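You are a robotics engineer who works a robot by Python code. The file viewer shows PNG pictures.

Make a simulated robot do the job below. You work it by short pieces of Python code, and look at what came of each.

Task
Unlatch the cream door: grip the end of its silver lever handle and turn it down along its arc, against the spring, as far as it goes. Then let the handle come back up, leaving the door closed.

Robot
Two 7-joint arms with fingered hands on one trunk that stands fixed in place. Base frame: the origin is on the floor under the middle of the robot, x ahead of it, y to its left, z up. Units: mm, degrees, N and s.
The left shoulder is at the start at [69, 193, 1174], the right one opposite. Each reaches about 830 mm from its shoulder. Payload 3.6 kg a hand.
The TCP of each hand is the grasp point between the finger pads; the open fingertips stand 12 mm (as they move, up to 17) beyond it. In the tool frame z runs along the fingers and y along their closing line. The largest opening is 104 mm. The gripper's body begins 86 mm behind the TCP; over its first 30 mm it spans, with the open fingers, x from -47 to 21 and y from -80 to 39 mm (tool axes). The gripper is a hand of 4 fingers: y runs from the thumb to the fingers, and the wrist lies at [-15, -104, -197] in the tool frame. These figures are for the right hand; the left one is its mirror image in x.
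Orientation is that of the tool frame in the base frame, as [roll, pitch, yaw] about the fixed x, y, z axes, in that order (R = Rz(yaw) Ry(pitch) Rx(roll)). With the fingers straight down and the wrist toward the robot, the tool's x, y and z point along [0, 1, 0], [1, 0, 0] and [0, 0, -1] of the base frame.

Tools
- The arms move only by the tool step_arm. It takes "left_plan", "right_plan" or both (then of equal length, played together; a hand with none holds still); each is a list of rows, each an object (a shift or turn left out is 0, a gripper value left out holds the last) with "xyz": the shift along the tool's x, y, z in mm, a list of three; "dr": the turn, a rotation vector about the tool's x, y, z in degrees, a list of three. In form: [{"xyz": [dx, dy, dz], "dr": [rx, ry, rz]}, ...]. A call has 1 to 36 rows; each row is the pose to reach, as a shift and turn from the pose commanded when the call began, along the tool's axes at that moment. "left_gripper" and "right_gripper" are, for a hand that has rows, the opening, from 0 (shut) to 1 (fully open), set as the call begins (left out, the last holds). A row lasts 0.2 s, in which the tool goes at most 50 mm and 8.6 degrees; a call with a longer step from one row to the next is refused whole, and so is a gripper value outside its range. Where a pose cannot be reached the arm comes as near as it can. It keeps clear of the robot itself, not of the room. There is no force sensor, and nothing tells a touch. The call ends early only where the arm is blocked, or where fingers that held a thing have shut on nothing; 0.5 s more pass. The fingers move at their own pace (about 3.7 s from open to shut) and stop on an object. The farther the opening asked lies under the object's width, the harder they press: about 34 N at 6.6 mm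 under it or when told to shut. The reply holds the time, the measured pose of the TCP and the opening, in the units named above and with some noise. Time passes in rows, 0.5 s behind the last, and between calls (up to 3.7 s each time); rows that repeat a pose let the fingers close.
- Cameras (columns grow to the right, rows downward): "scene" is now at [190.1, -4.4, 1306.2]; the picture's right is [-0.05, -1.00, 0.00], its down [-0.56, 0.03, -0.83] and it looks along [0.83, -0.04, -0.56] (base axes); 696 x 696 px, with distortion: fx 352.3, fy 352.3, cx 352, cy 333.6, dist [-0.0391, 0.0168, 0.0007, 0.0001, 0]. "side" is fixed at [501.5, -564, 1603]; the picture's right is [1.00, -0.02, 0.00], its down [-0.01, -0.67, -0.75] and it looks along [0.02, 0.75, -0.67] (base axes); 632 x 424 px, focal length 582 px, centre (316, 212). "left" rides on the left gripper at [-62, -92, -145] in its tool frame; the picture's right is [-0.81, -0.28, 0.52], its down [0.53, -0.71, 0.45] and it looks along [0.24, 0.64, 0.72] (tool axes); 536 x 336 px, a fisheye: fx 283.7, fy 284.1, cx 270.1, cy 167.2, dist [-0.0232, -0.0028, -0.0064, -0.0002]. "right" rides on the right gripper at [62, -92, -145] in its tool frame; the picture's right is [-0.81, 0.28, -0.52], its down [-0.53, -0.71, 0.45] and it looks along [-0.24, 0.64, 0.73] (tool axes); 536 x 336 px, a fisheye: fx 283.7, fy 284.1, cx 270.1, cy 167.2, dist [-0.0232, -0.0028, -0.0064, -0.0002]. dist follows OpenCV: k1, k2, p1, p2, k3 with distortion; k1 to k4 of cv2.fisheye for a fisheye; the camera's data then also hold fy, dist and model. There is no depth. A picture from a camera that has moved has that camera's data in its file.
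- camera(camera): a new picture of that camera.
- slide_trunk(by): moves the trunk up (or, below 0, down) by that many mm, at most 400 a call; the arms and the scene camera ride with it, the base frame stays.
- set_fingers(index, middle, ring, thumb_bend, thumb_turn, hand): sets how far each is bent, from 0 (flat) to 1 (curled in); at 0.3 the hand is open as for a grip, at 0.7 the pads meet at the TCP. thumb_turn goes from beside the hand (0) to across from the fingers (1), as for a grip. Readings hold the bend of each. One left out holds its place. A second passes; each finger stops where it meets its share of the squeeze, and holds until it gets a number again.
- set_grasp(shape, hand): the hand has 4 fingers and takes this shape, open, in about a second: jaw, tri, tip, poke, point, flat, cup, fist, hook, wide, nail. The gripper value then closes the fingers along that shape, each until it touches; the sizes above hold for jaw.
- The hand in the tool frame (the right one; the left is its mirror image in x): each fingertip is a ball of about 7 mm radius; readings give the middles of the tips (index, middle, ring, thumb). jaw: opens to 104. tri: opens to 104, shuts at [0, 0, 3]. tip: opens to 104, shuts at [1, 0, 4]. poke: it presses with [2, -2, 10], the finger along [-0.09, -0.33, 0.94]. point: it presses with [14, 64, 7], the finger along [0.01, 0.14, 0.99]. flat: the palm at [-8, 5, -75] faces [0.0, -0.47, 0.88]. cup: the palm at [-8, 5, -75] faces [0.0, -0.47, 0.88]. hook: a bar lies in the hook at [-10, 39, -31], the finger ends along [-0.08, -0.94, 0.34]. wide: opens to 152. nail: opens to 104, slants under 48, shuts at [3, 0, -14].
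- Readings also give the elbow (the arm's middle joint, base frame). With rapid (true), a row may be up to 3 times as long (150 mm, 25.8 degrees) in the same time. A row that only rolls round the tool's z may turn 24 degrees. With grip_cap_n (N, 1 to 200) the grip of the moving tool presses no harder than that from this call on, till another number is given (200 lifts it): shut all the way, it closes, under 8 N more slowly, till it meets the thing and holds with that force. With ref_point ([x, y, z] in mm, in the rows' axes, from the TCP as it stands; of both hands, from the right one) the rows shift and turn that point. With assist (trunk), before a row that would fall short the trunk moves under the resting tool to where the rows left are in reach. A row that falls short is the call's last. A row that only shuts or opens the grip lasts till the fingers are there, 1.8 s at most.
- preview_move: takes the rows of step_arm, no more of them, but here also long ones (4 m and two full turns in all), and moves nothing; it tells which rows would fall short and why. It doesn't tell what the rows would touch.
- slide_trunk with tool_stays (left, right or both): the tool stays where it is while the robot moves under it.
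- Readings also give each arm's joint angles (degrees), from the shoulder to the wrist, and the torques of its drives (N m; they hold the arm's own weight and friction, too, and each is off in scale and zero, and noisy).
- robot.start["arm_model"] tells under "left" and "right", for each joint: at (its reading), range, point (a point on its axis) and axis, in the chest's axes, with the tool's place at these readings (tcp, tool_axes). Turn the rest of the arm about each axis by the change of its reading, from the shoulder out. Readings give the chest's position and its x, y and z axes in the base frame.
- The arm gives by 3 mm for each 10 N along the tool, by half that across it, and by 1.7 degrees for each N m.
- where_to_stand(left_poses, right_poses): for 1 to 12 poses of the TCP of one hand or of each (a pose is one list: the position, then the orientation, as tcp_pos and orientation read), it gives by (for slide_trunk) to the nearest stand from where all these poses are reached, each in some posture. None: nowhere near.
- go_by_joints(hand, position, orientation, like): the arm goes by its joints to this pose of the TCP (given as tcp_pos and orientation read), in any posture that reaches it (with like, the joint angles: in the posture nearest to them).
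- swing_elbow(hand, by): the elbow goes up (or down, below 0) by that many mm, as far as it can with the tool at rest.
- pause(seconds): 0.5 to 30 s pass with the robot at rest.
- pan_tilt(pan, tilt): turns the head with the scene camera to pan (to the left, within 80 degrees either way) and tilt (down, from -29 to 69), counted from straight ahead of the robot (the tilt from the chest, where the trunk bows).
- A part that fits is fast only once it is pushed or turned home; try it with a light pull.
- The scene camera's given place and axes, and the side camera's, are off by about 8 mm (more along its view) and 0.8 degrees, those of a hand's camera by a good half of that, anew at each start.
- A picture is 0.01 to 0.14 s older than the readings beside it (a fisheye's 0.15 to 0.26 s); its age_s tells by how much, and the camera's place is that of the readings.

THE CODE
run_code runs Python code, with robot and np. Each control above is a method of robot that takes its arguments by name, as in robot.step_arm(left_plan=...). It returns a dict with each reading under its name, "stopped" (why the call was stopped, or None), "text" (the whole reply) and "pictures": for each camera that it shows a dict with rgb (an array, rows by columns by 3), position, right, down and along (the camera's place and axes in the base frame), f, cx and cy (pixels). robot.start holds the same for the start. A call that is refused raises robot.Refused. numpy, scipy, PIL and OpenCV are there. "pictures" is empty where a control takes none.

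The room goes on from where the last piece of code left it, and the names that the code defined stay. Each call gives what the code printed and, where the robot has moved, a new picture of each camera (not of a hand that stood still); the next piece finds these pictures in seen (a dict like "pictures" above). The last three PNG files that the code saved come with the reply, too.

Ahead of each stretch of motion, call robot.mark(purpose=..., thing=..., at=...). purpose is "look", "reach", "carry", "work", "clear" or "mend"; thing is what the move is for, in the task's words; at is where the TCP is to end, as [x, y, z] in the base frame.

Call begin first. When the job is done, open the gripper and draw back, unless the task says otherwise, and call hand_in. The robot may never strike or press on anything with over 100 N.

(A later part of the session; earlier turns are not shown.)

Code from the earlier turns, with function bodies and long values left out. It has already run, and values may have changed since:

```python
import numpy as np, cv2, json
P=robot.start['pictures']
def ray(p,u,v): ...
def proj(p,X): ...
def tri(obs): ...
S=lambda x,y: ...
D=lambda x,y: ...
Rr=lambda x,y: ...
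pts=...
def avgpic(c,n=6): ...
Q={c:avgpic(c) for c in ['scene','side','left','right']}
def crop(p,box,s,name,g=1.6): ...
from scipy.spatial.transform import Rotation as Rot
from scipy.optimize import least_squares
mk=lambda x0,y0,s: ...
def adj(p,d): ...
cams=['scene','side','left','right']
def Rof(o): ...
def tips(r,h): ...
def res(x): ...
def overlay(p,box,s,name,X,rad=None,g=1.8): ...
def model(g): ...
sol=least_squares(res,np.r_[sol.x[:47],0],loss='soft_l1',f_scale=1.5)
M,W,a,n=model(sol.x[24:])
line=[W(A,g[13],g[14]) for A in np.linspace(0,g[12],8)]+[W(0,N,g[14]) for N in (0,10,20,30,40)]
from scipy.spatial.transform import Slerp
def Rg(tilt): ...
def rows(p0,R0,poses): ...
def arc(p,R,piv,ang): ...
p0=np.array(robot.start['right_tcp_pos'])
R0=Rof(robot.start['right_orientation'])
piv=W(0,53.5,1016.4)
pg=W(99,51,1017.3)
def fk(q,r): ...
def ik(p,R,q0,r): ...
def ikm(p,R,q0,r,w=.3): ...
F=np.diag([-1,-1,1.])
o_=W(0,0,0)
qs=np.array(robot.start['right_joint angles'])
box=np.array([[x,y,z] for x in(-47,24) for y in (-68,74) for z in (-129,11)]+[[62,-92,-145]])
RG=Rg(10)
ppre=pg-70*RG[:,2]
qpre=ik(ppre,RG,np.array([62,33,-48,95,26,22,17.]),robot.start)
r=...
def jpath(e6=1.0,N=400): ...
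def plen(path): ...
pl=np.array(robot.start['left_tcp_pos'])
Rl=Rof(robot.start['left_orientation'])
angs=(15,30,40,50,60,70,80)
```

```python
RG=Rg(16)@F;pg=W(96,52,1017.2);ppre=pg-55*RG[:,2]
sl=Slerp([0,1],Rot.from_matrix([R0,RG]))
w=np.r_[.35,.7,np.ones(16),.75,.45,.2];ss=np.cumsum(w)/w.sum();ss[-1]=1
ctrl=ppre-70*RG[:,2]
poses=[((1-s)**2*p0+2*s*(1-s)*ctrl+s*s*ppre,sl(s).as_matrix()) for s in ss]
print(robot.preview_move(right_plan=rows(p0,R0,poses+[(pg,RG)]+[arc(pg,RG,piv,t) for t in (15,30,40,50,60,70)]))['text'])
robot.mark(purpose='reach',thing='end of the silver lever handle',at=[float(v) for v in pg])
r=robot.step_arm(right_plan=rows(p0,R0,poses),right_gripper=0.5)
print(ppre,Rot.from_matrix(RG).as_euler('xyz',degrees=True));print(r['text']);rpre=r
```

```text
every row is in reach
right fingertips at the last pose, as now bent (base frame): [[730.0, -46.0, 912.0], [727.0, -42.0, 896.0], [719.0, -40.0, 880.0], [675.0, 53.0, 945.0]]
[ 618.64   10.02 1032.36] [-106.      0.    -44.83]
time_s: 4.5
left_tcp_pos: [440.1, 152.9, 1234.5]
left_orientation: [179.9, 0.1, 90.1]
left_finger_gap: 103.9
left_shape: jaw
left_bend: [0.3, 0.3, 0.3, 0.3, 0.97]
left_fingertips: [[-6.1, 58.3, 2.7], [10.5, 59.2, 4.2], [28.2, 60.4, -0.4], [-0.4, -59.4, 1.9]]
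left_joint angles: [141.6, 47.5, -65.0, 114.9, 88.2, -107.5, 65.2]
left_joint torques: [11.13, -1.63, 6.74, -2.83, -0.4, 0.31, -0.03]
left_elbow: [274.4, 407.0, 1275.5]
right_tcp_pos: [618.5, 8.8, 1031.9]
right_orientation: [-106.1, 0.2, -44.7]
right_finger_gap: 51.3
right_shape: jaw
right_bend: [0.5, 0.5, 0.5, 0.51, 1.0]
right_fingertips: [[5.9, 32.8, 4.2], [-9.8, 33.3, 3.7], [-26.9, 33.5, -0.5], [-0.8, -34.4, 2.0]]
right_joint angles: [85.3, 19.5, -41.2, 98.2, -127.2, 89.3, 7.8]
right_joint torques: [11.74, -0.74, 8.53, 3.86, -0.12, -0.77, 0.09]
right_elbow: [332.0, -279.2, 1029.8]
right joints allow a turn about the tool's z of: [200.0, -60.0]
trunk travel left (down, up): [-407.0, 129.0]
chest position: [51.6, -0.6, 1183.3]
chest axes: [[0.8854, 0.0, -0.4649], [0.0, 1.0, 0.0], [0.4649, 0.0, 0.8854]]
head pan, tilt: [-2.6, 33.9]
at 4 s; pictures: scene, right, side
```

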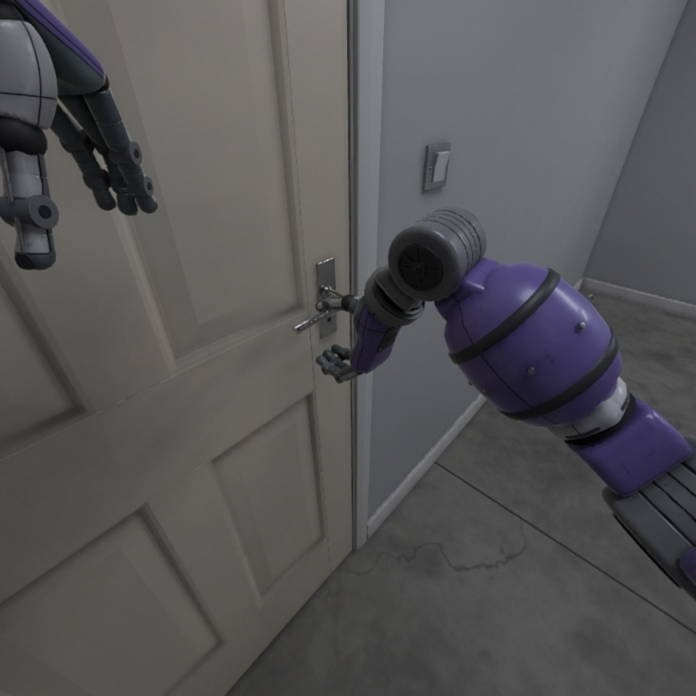

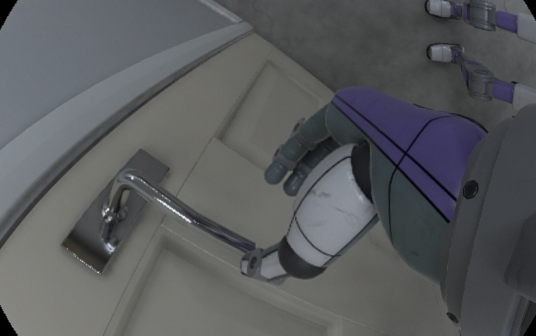

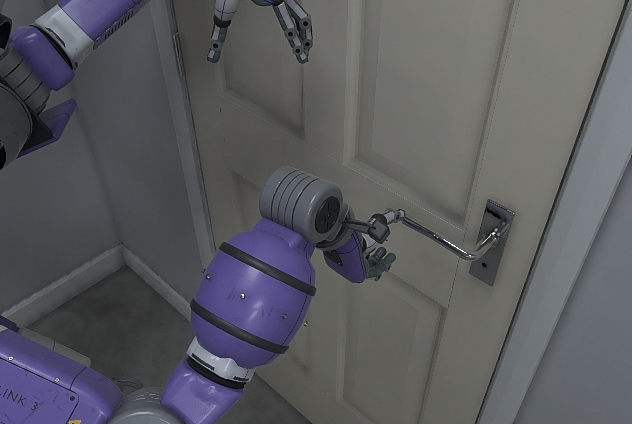

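```python
Q2={c:avgpic(c,4) for c in ['scene','side','right']}
def cam_axes(p):return np.stack([p['right'],p['down'],p['along']],1)
def adj2(c,p,x):
    i=cams.index(c);d=x[6*i:6*i+6];T=cam_axes(p)@cam_axes(P[c]).T
    return adj(p,np.r_[T@d[:3],T@d[3:]])
C2={c:adj2(c,Q2[c],sol.x) for c in Q2}
T2=tips(rpre,'right')
MM=[M[k] for k in ['key','BL','BR','TL','TR','UR','LR']]
overlay(C2['right'],(50,120,320,300),5,'a.png',line+MM+list(T2),None,1.9)
overlay(C2['side'],(340,185,530,300),6,'b.png',T2,7,1.6)
overlay(C2['scene'],(280,245,380,395),7,'c.png',T2,7,1.8)
```

```text
scene [0. 0. 0.] [ 190.4   -4.4 1305.3] [ 0.83 -0.04 -0.56]
side [0. 0. 0.] [ 501.5 -564.  1603. ] [ 0.02  0.75 -0.67]
right [0. 0. 0.] [ 583.2 -116.3 1160.7] [ 0.19  0.54 -0.82]
at 4 s; pictures: a.png, b.png, c.png
```

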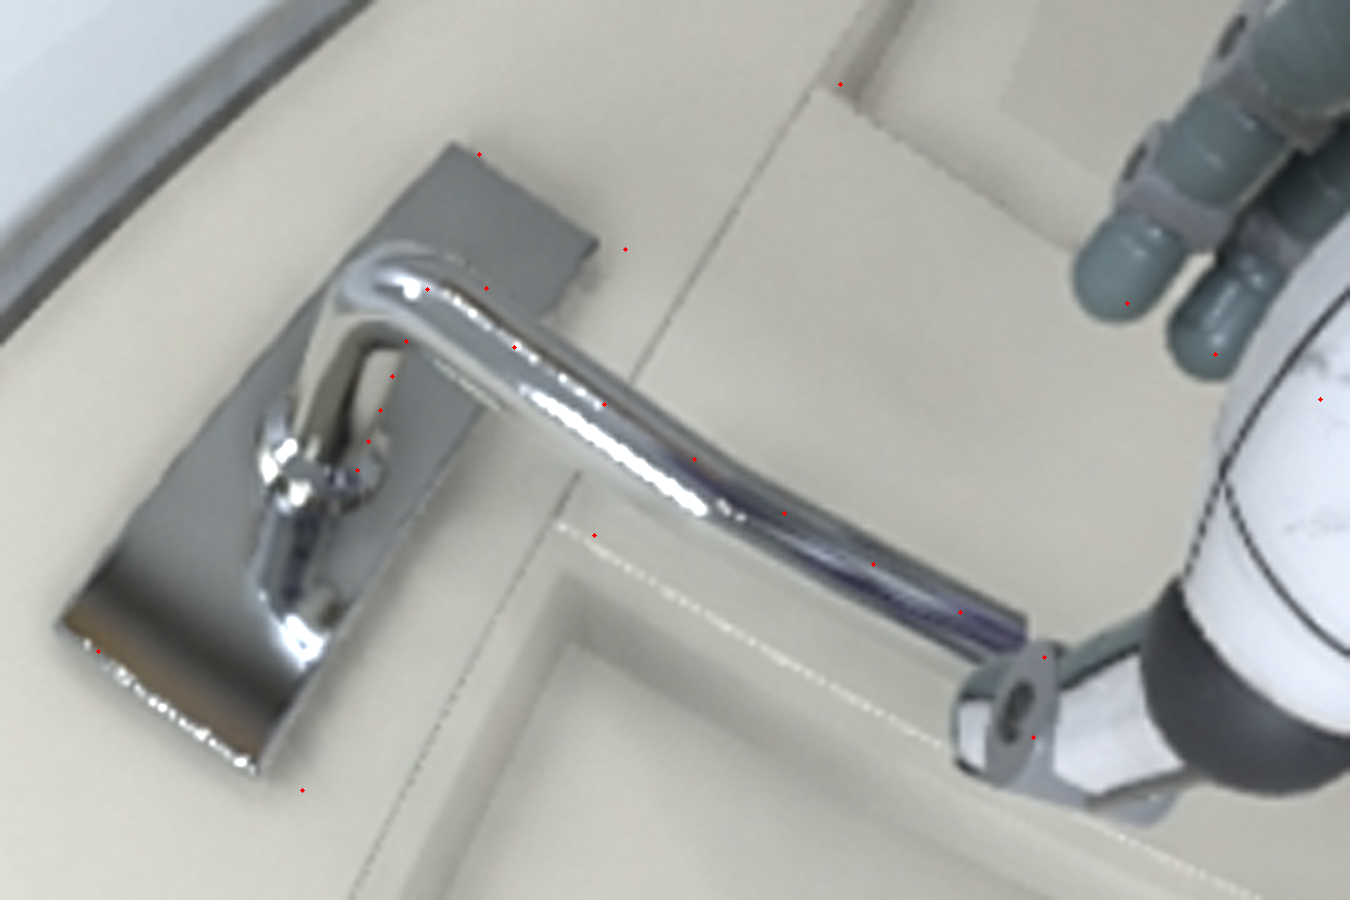

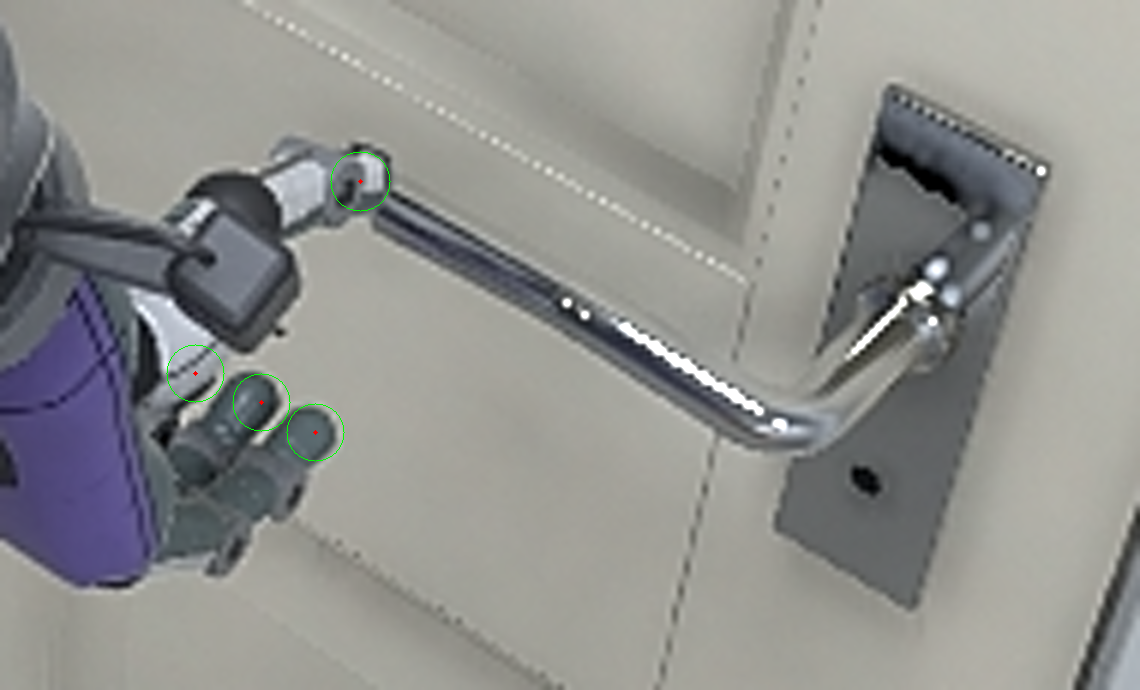

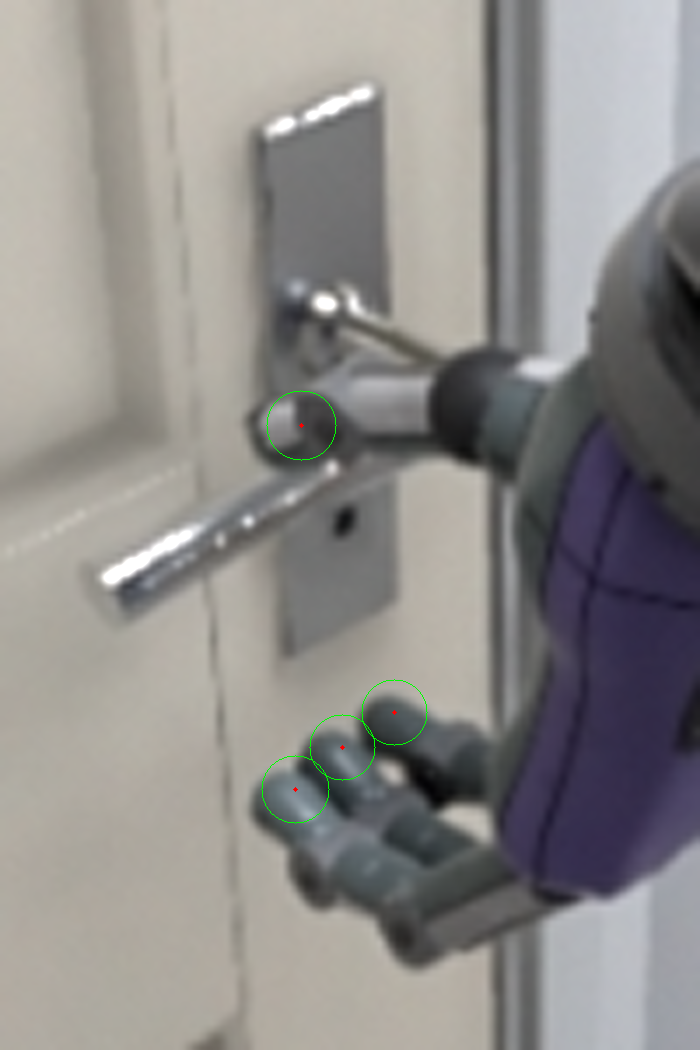

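```python
H=mk(50,120,5);D6=mk(340,185,6);S7=mk(280,245,7)
pts['BL'].pop('left',None);pts.pop('LL',None);pts.pop('fm',None)
obs2={'BR':H(453,141),'BL':H(600,241),'TR':H(57,625),'TL':H(258,770),'UR':H(557,523),'LR':H(817,85)}
extra2=[('right',T2[0],H(1121,274),1.5),('right',T2[1],H(1213,334),1.5),('side',T2[0],D6(311,435),.8),('side',T2[1],D6(251,400),.8),
('scene',T2[0],S7(391,722),.8),('scene',T2[1],S7(335,759),.8),('scene',T2[2],S7(286,801),.8)]
def res2(x):
    r=list(res(x));M=model(x[24:])[0];Cc={c:adj2(c,Q2[c],x) for c in Q2}
    for k,uv in obs2.items():r+=list((proj(Cc['right'],M[k])[0]-uv)/.6)
    r+=list((proj(Cc['right'],M['tip'])[0]-H(1018,648))/1.5)
    for c,X,uv,s in extra2:r+=list((proj(Cc[c],X)[0]-uv)/s)
    return np.array(r)
sol2=least_squares(res2,sol.x,loss='soft_l1',f_scale=1.5)
print(sol2.x[:24].reshape(4,6));print(sol2.x[24:]);print(sol2.cost,sol2.fun)
g=sol2.x[24:];M,W,a,n=model(g);print(M['tip'])
C2={c:adj2(c,Q2[c],sol2.x) for c in Q2};C={c:adj2(c,Q[c],sol2.x) for c in cams}
line=[W(A,g[13],g[14]) for A in np.linspace(0,g[12],8)]+[W(0,N,g[14]) for N in (0,10,20,30,40)]
MM=[M[k] for k in ['key','BL','BR','TL','TR','UR','LR']]
overlay(C2['right'],(50,120,320,300),5,'a.png',line+MM+list(T2),None,1.9)
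overlay(C['left'],(305,40,385,145),9,'b.png',line+MM,None,1.6)
```

```text
[[ 7.01 -3.47 -6.25  0.2  -0.67  0.32]
 [-1.07  1.78  1.06 -0.74  0.4  -0.47]
 [-4.06 -7.    1.55  0.14 -0.13 -0.22]
 [-3.87 -4.82  2.81  0.33 -0.22  0.14]]
[ 762.89   15.06  135.09   20.38  928.04 1078.24  961.71   -5.68   44.81  285.22  996.95  815.28  116.98   53.79 1017.44 1168.   -404.84  788.09
 -557.36  817.23 -343.88  825.22 -292.87  -20.7 ]
45.22836118456805 [ 0.33  0.44  0.1  -0.53 -0.15 -1.6   1.02  1.1  -0.45  0.63  0.99 -0.19  0.33 -0.47 -0.44  0.83  1.27  0.74 -0.13  0.33  0.42 -0.48  0.53 -0.16
  0.28  0.05  0.48  0.46  0.39  0.31 -0.42  0.41 -0.09 -0.11  0.31 -0.08 -0.05  0.69  0.17 -0.69 -0.65  0.89 -0.39 -1.    0.81 -1.52  0.43  0.48
  0.86 -0.32 -0.33  0.62 -0.15 -0.93 -1.31  0.46 -0.43 -0.59 -0.64 -1.64 -0.29  0.31 -0.21 -0.77  0.27  0.8  -0.12  0.67 -0.44  0.32  0.62 -0.04
  0.11 -0.07 -0.06 -0.77 -0.36  2.11 -0.42 -0.01 -1.1  -0.53 -0.71  0.04  0.36  0.16 -0.68 -0.45 -1.78 -0.55  0.3  -0.39  0.44 -0.16 -0.47  0.52
 -1.11  0.11 -0.75  0.32  0.72 -0.75 -0.29 -0.95  1.4  -0.69 -1.25  0.4  -1.34  0.63 -0.21  0.36  0.21 -1.47  0.81 -0.93 -1.48 -2.54  0.57  0.5
 -0.47 -0.81 -1.41 -1.75  1.02  1.2  -0.79  0.53 -0.51  0.55 -0.93 -0.69  0.89  1.69  1.3   0.71  0.91 -0.29 -0.36 -1.25 -1.01 -0.58 -2.78  1.14
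 -3.19  0.01 -0.73 -0.67  0.5   0.29 -0.17 -0.25  0.62 -0.56  0.95 -0.65]
[ 642.06   59.56 1017.44]
at 4 s; pictures: a.png, b.png
```

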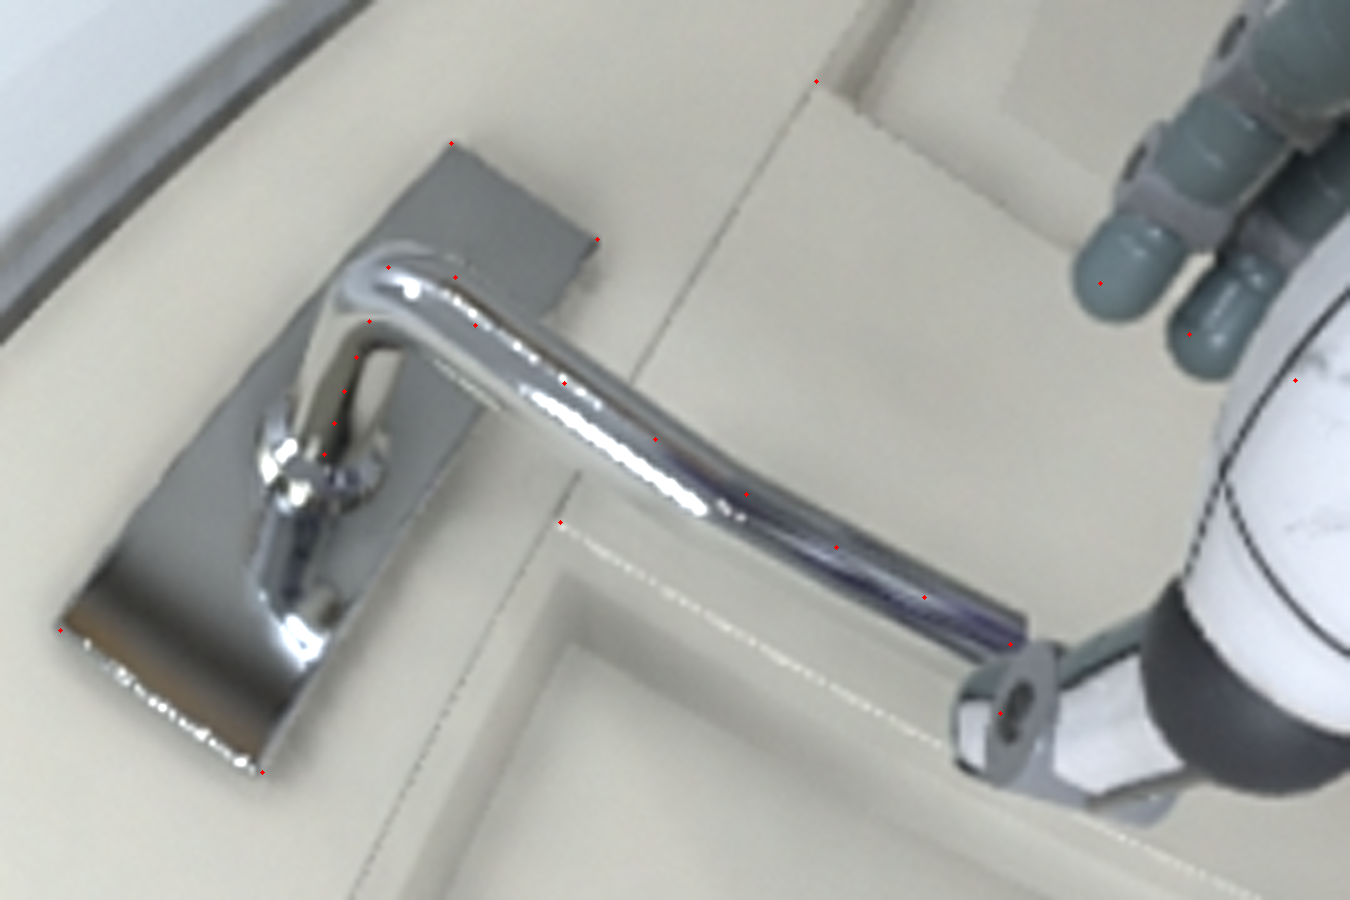

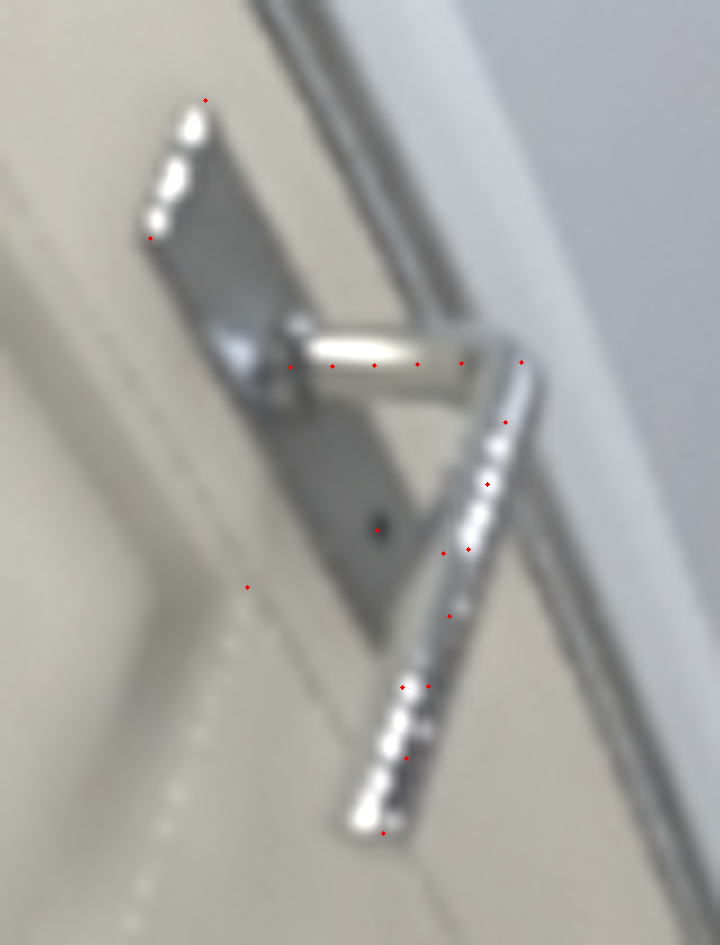

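```python
piv=W(0,53.8,1017.8);pg=W(96.5,53.3,1018.5);RGo=RG.copy();RG=Rg(16)@F
pc=(np.array(rpre['right_tcp_pos'])*.7+ppre*.3);Rc=RGo
poses=[(pc+(pg-pc)*s,RG) for s in (.2,.5,.75,.92,1)]
robot.mark(purpose='reach',thing='end of the silver lever handle',at=[float(v) for v in pg])
r=robot.step_arm(right_plan=rows(pc,Rc,poses),right_gripper=0.33);pc,Rc=poses[-1]
def show(r):print('\n'.join(l for l in r['text'].split('\n') if not l.startswith('left')),r['stopped'])
print(pg);show(r);rat=r
Q3={c:avgpic(c,3) for c in ['scene','side','right']};C3={c:adj2(c,Q3[c],sol2.x) for c in Q3};T3=tips(r,'right')
overlay(C3['right'],(20,90,340,300),4,'a.png',line+MM+list(T3),None,1.9)
overlay(C3['side'],(360,170,530,300),6,'b.png',T3,7,1.6)
overlay(C3['scene'],(265,245,365,375),8,'c.png',T3,7,1.8)
```

```text
[ 656.92   45.45 1018.5 ]
time_s: 6.0
right_tcp_pos: [657.6, 45.2, 1018.1]
right_orientation: [-106.3, 0.1, -44.8]
right_finger_gap: 35.3
right_shape: jaw
right_bend: [0.57, 0.57, 0.56, 0.57, 1.0]
right_fingertips: [[6.4, 24.0, 3.2], [-10.3, 24.0, 4.4], [-27.2, 25.1, -0.1], [0.2, -26.3, 2.8]]
right_joint angles: [89.1, 12.3, -44.4, 84.1, -129.8, 83.6, 3.8]
right_joint torques: [12.44, -0.89, 7.78, 4.96, -0.1, -0.76, 0.1]
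right_elbow: [350.5, -237.8, 1044.1]
right joints allow a turn about the tool's z of: [200.0, -60.0]
trunk travel left (down, up): [-407.0, 129.0]
chest position: [51.7, -0.6, 1183.3]
chest axes: [[0.8853, 0.0, -0.4649], [0.0, 1.0, 0.0], [0.4649, 0.0, 0.8853]]
head pan, tilt: [-2.6, 33.9] None
scene [0. 0. 0.] [ 190.5   -4.5 1305.3] [ 0.83 -0.04 -0.56]
side [0. 0. 0.] [ 501.5 -564.  1603. ] [ 0.02  0.75 -0.67]
right [0. 0. 0.] [ 623.8  -78.8 1146. ] [ 0.19  0.54 -0.82]
at 6 s; pictures: scene, right, side, a.png, b.png, c.png
```

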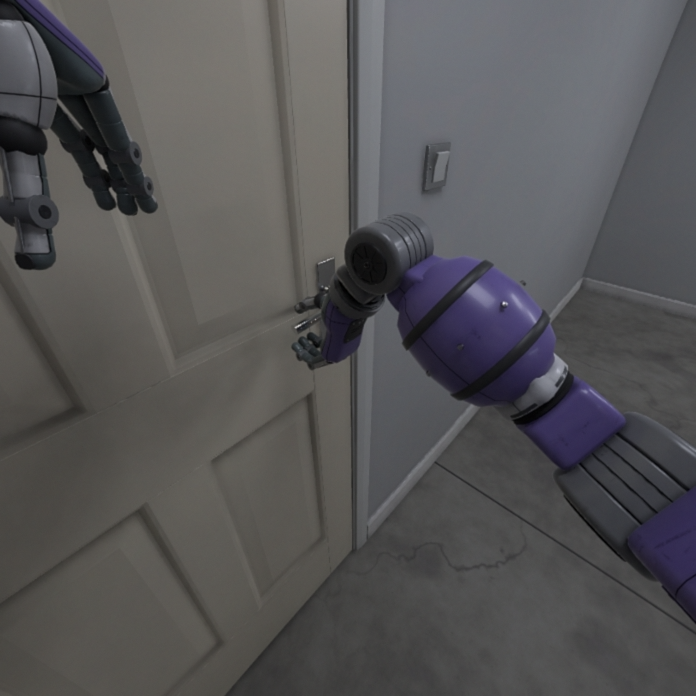

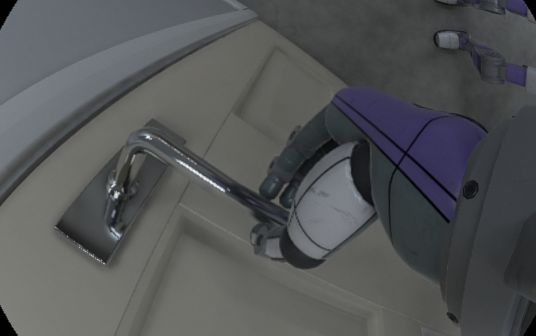

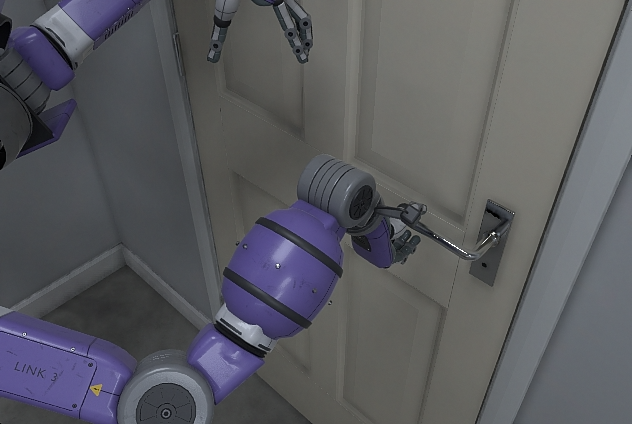

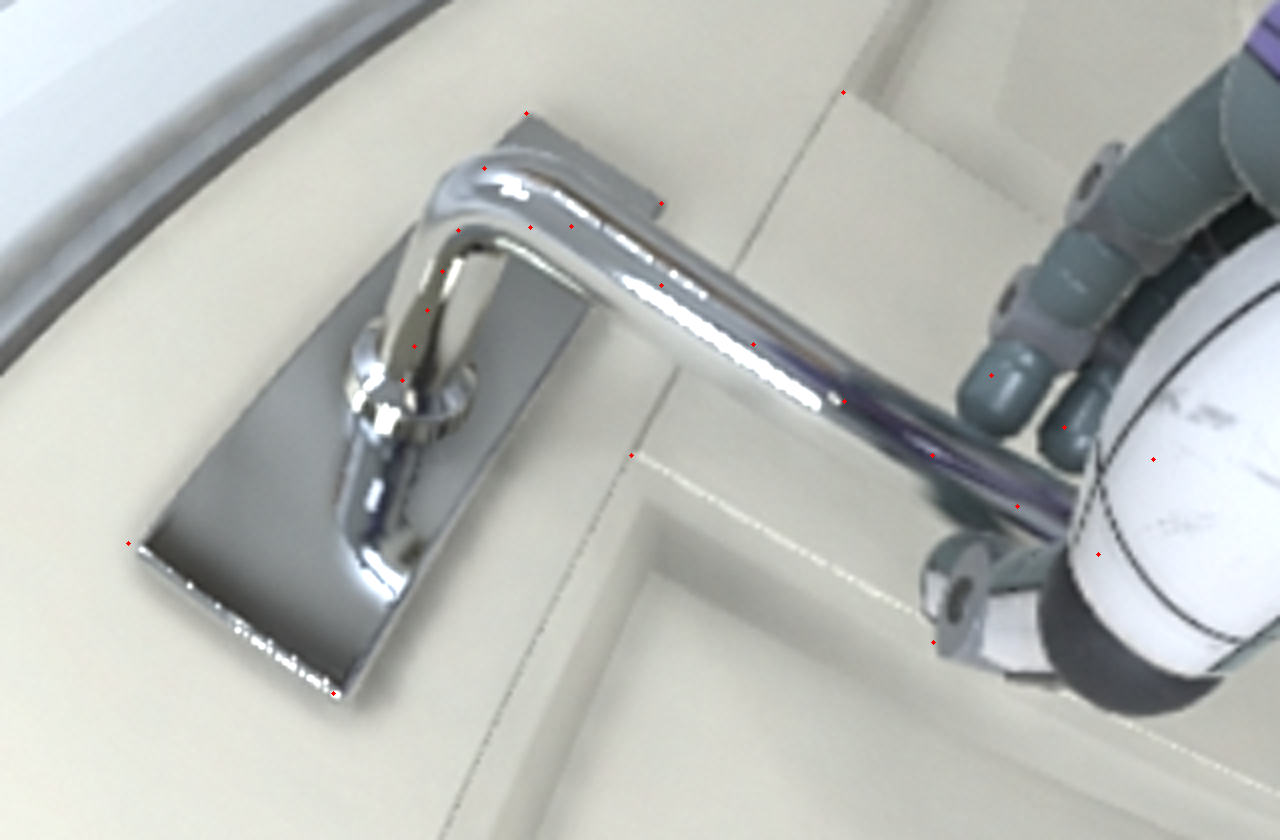

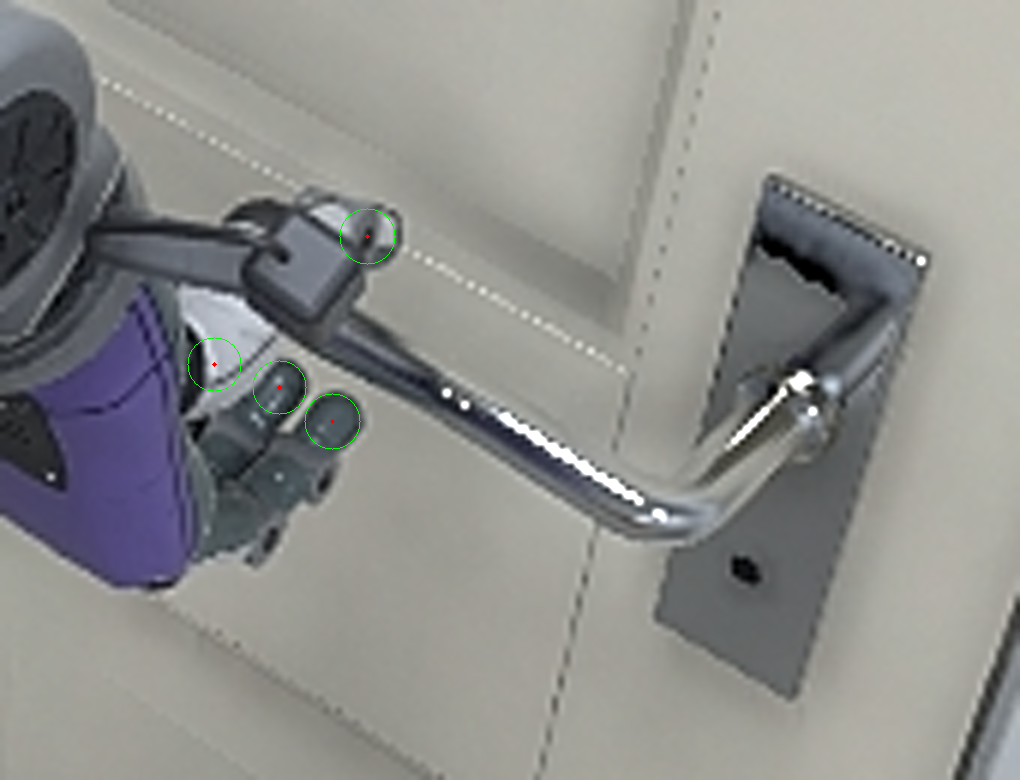

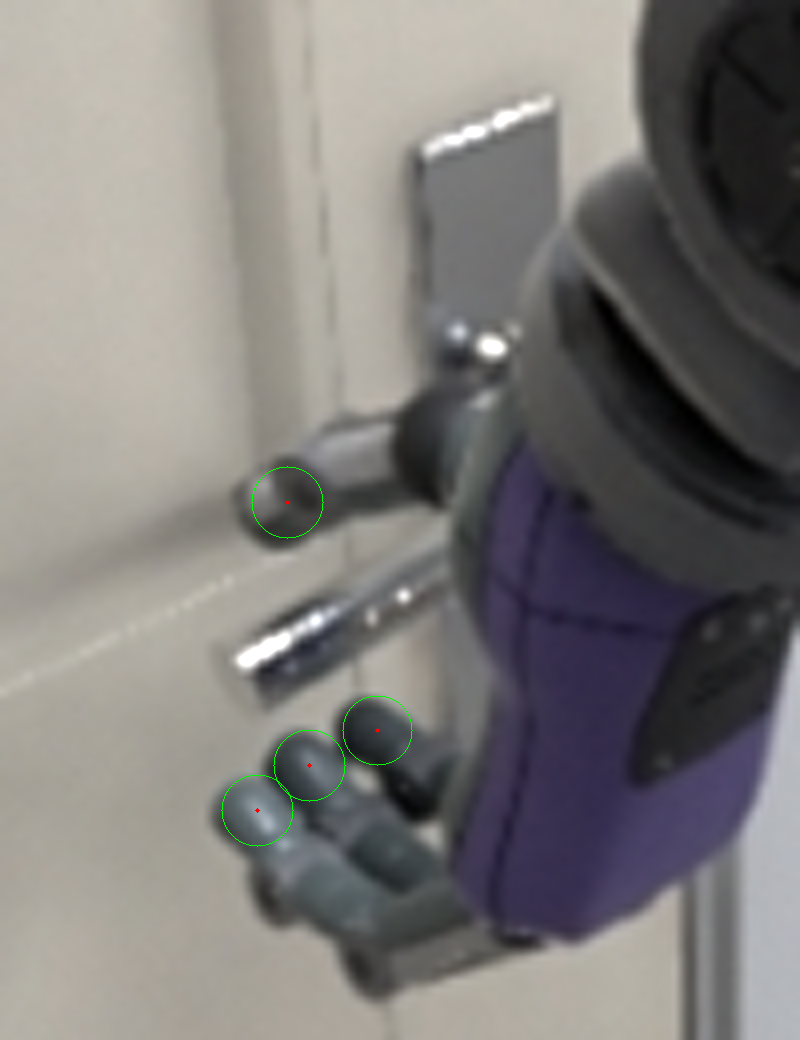

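```python
r=robot.step_arm(right_plan=[dict(xyz=[0,0,0])],right_gripper=0);show(r);rgrip=r
def look(r,ang=0,N=3):
    Qx={c:avgpic(c,N) for c in ['scene','side','right']};Cx={c:adj2(c,Qx[c],sol2.x) for c in Qx};T=tips(r,'right')
    ln=[arc(x,RG,piv,ang)[0] for x in line]
    overlay(Cx['right'],(20,60,340,320),4,'a.png',ln+MM+list(T),None,1.9)
    overlay(Cx['side'],(370,180,540,320),6,'b.png',ln+MM+list(T),None,1.6)
    overlay(Cx['scene'],(265,245,375,395),7,'c.png',ln+MM+list(T),None,1.8)
    return Cx
Cg=look(r)
```

```text
time_s: 8.0
right_tcp_pos: [658.2, 46.2, 1019.3]
right_orientation: [-106.3, -0.1, -44.4]
right_finger_gap: 7.6
right_shape: jaw
right_bend: [0.69, 0.66, 0.67, 0.67, 1.0]
right_fingertips: [[6.6, 9.8, 4.7], [-10.5, 12.8, 3.2], [-28.6, 11.1, 0.7], [0.1, -12.0, 3.4]]
right_joint angles: [89.1, 12.2, -44.5, 84.1, -129.8, 83.6, 3.6]
right_joint torques: [12.89, -0.75, 8.3, 3.91, -0.26, -0.55, 0.28]
right_elbow: [350.5, -237.8, 1044.1]
right joints allow a turn about the tool's z of: [200.0, -60.0]
trunk travel left (down, up): [-407.0, 129.0]
chest position: [51.7, -0.5, 1183.3]
chest axes: [[0.8854, 0.0, -0.4649], [0.0, 1.0, -0.0001], [0.4649, 0.0001, 0.8854]]
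head pan, tilt: [-2.6, 33.9] None
scene [0. 0. 0.] [ 190.4   -4.3 1305.3] [ 0.83 -0.04 -0.56]
side [0. 0. 0.] [ 501.5 -564.  1603. ] [ 0.02  0.75 -0.67]
right [0. 0. 0.] [ 623.3  -77.5 1147.7] [ 0.19  0.54 -0.82]
at 8 s; pictures: scene, right, side, a.png, b.png, c.png
```

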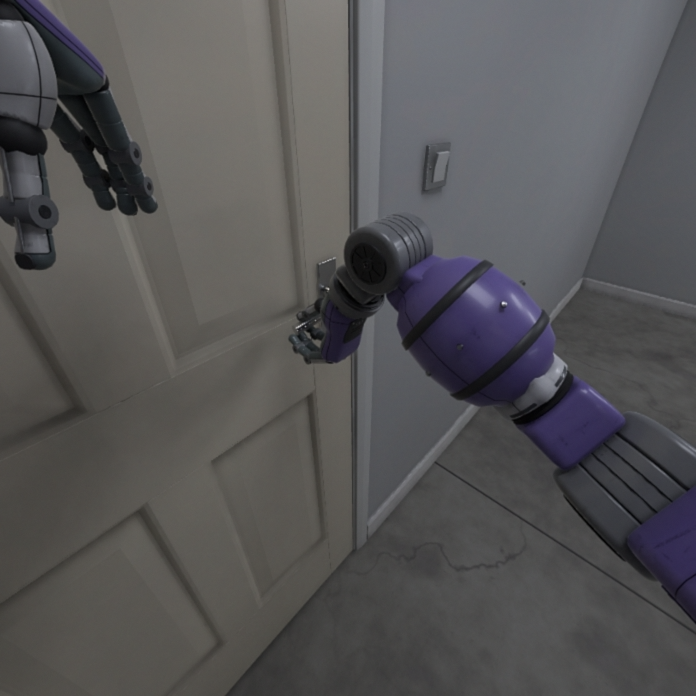

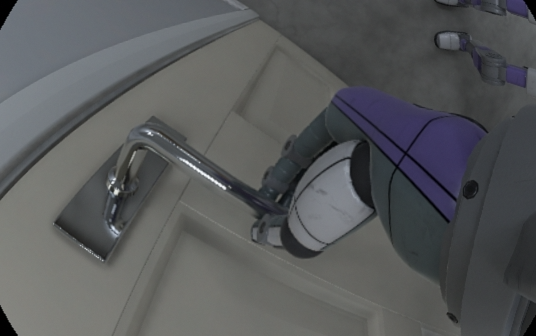

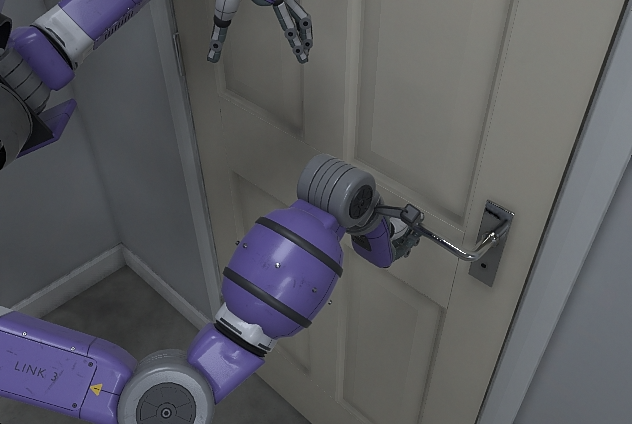

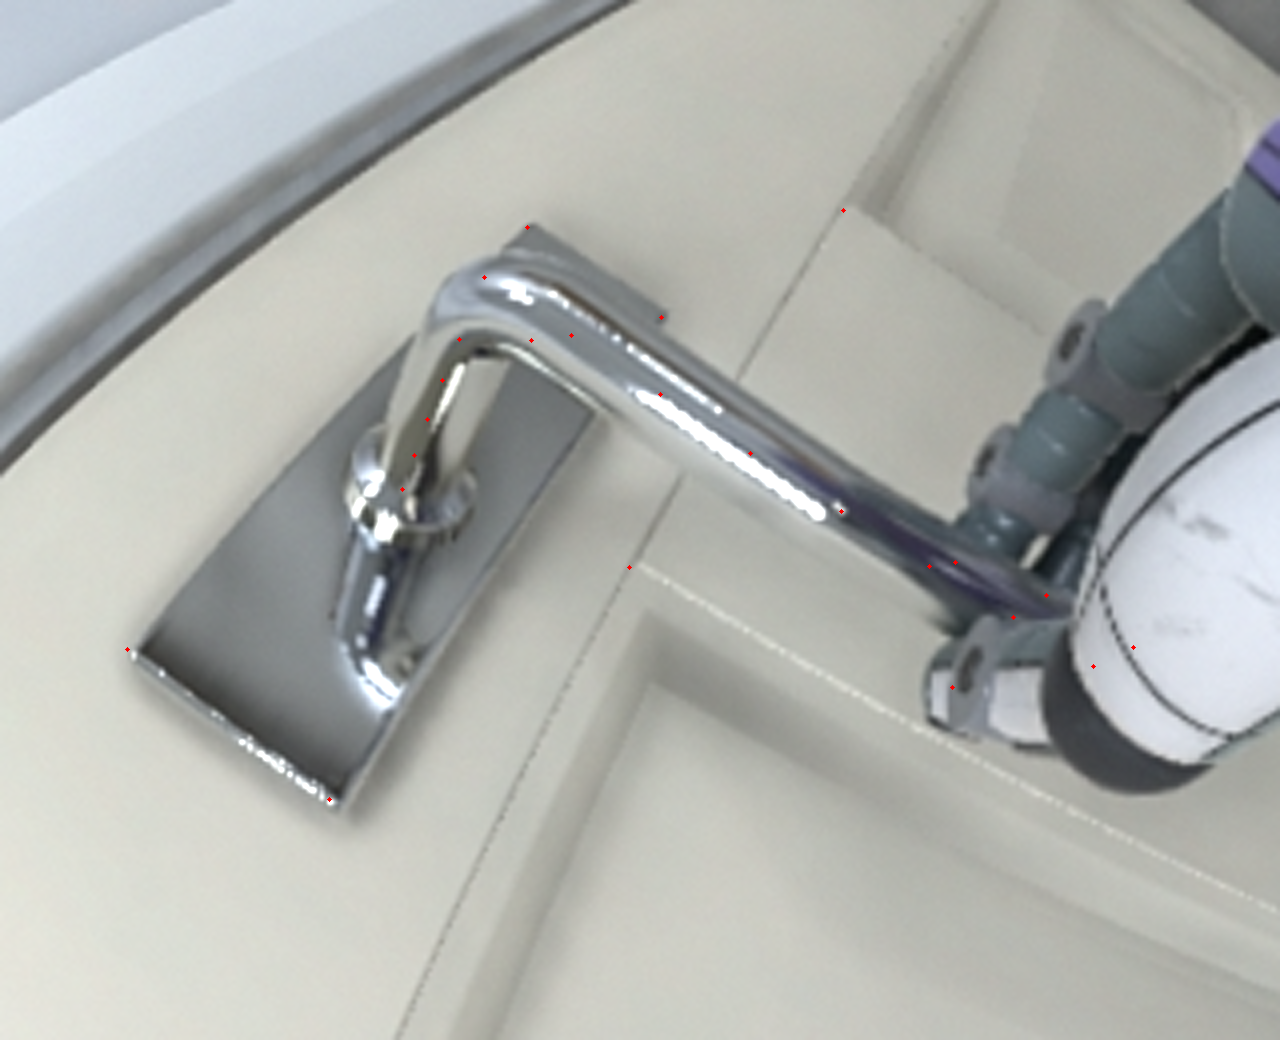

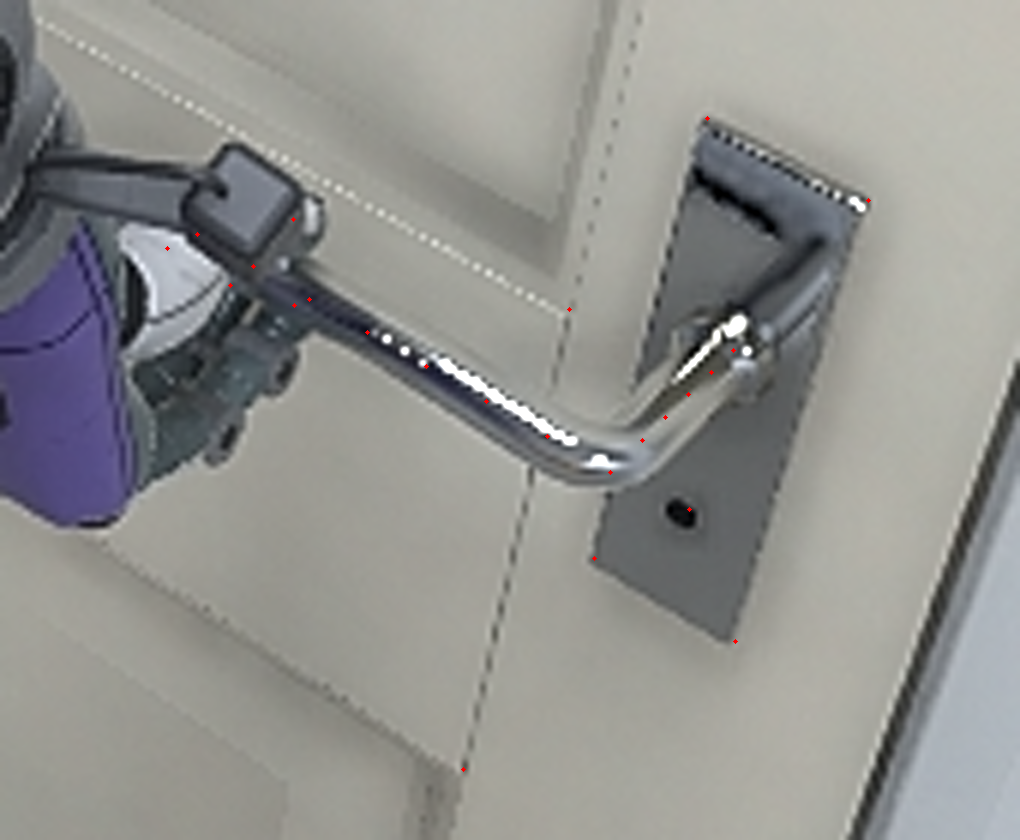

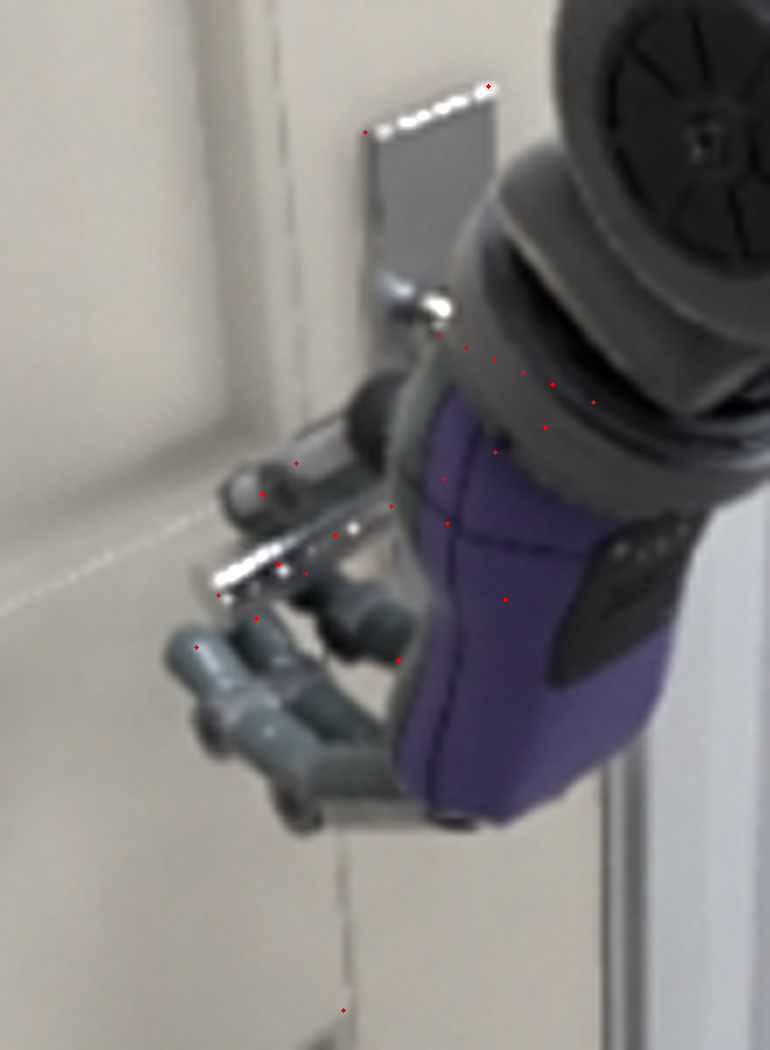

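```python
dn=2.5
def pose_at(t,d=None):
    p,R=arc(pg,RG,piv,t);return p-n*(dn if d is None else d),R
def pol(X):
    v=X-piv;return np.array([np.degrees(np.arctan2(-v[2],v@a)),np.hypot(v[2],v@a),v@n])
log=[]
def report(r,t):
    p=np.array(r['right_tcp_pos']);R=Rof(r['right_orientation']);T=tips(r,'right')
    print('cmd',t,pol(pc),'tcp',pol(p),'bar',pol((T[3]+(T[0]+T[1])/2)/2),'thumb',pol(T[3]))
    print(' err tool',Rc.T@(p-pc),'rot',Rot.from_matrix(Rc.T@R).as_rotvec(degrees=True),'gap',r['right_finger_gap'],r['right_fingertips'])
    print(' q',r['right_joint angles'],'tau',r['right_joint torques'],r['stopped'])
    log.append((t,r))
report(rat,0);report(rgrip,0)
robot.mark(purpose='work',thing='silver lever handle',at=[float(v) for v in pose_at(40)[0]])
poses=[pose_at(t,d) for t,d in [(2,1.2),(6,2.5),(11,2.5),(16,2.5),(21,2.5),(25,2.5)]]
r=robot.step_arm(right_plan=rows(pc,Rc,poses));pc,Rc=poses[-1];report(r,25)
Cx=look(r,25)
```

```text
cmd 0 [-0.42 96.5  -0.5 ] tcp [-0.18 95.84 -0.81] bar [-0.28 96.72 -4.3 ] thumb [-14.52  98.77 -10.88]
 err tool [0.66 0.3  0.41] rot [-0.3  -0.14  0.06] gap 35.3 [[6.4, 24.0, 3.2], [-10.3, 24.0, 4.4], [-27.2, 25.1, -0.1], [0.2, -26.3, 2.8]]
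 q [89.1, 12.3, -44.4, 84.1, -129.8, 83.6, 3.8] tau [12.44, -0.89, 7.78, 4.96, -0.1, -0.76, 0.1] None
cmd 0 [-0.42 96.5  -0.5 ] tcp [-0.89 96.13 -1.94] bar [-0.47 97.08 -5.56] thumb [-7.15 96.85 -8.57]
 err tool [ 0.38 -1.17  1.16] rot [-0.3  -0.47 -0.24] gap 7.6 [[6.6, 9.8, 4.7], [-10.5, 12.8, 3.2], [-28.6, 11.1, 0.7], [0.1, -12.0, 3.4]]
 q [89.1, 12.2, -44.5, 84.1, -129.8, 83.6, 3.6] tau [12.89, -0.75, 8.3, 3.91, -0.26, -0.55, 0.28] None
cmd 25 [24.58 96.5  -3.  ] tcp [23.54 95.9  -1.79] bar [23.74 96.11 -4.63] thumb [16.95 95.68 -7.12]
 err tool [ 0.63 -1.34 -1.65] rot [-0.04  0.18 -0.36] gap 7.1 [[7.2, 9.3, 3.9], [-10.5, 12.8, 3.2], [-26.4, 11.1, -0.1], [1.2, -12.0, 2.1]]
 q [86.5, 14.5, -58.0, 90.5, -152.6, 78.5, 5.1] tau [10.71, -0.52, 7.67, 2.65, -0.28, -0.01, 0.26] None
scene [0. 0. 0.] [ 190.1   -4.4 1305.4] [ 0.83 -0.04 -0.56]
side [0. 0. 0.] [ 501.5 -564.  1603. ] [ 0.02  0.75 -0.67]
right [0. 0. 0.] [ 585.9  -40.2 1122.5] [ 0.46  0.27 -0.84]
at 10 s; pictures: scene, right, side, a.png, b.png, c.png
```

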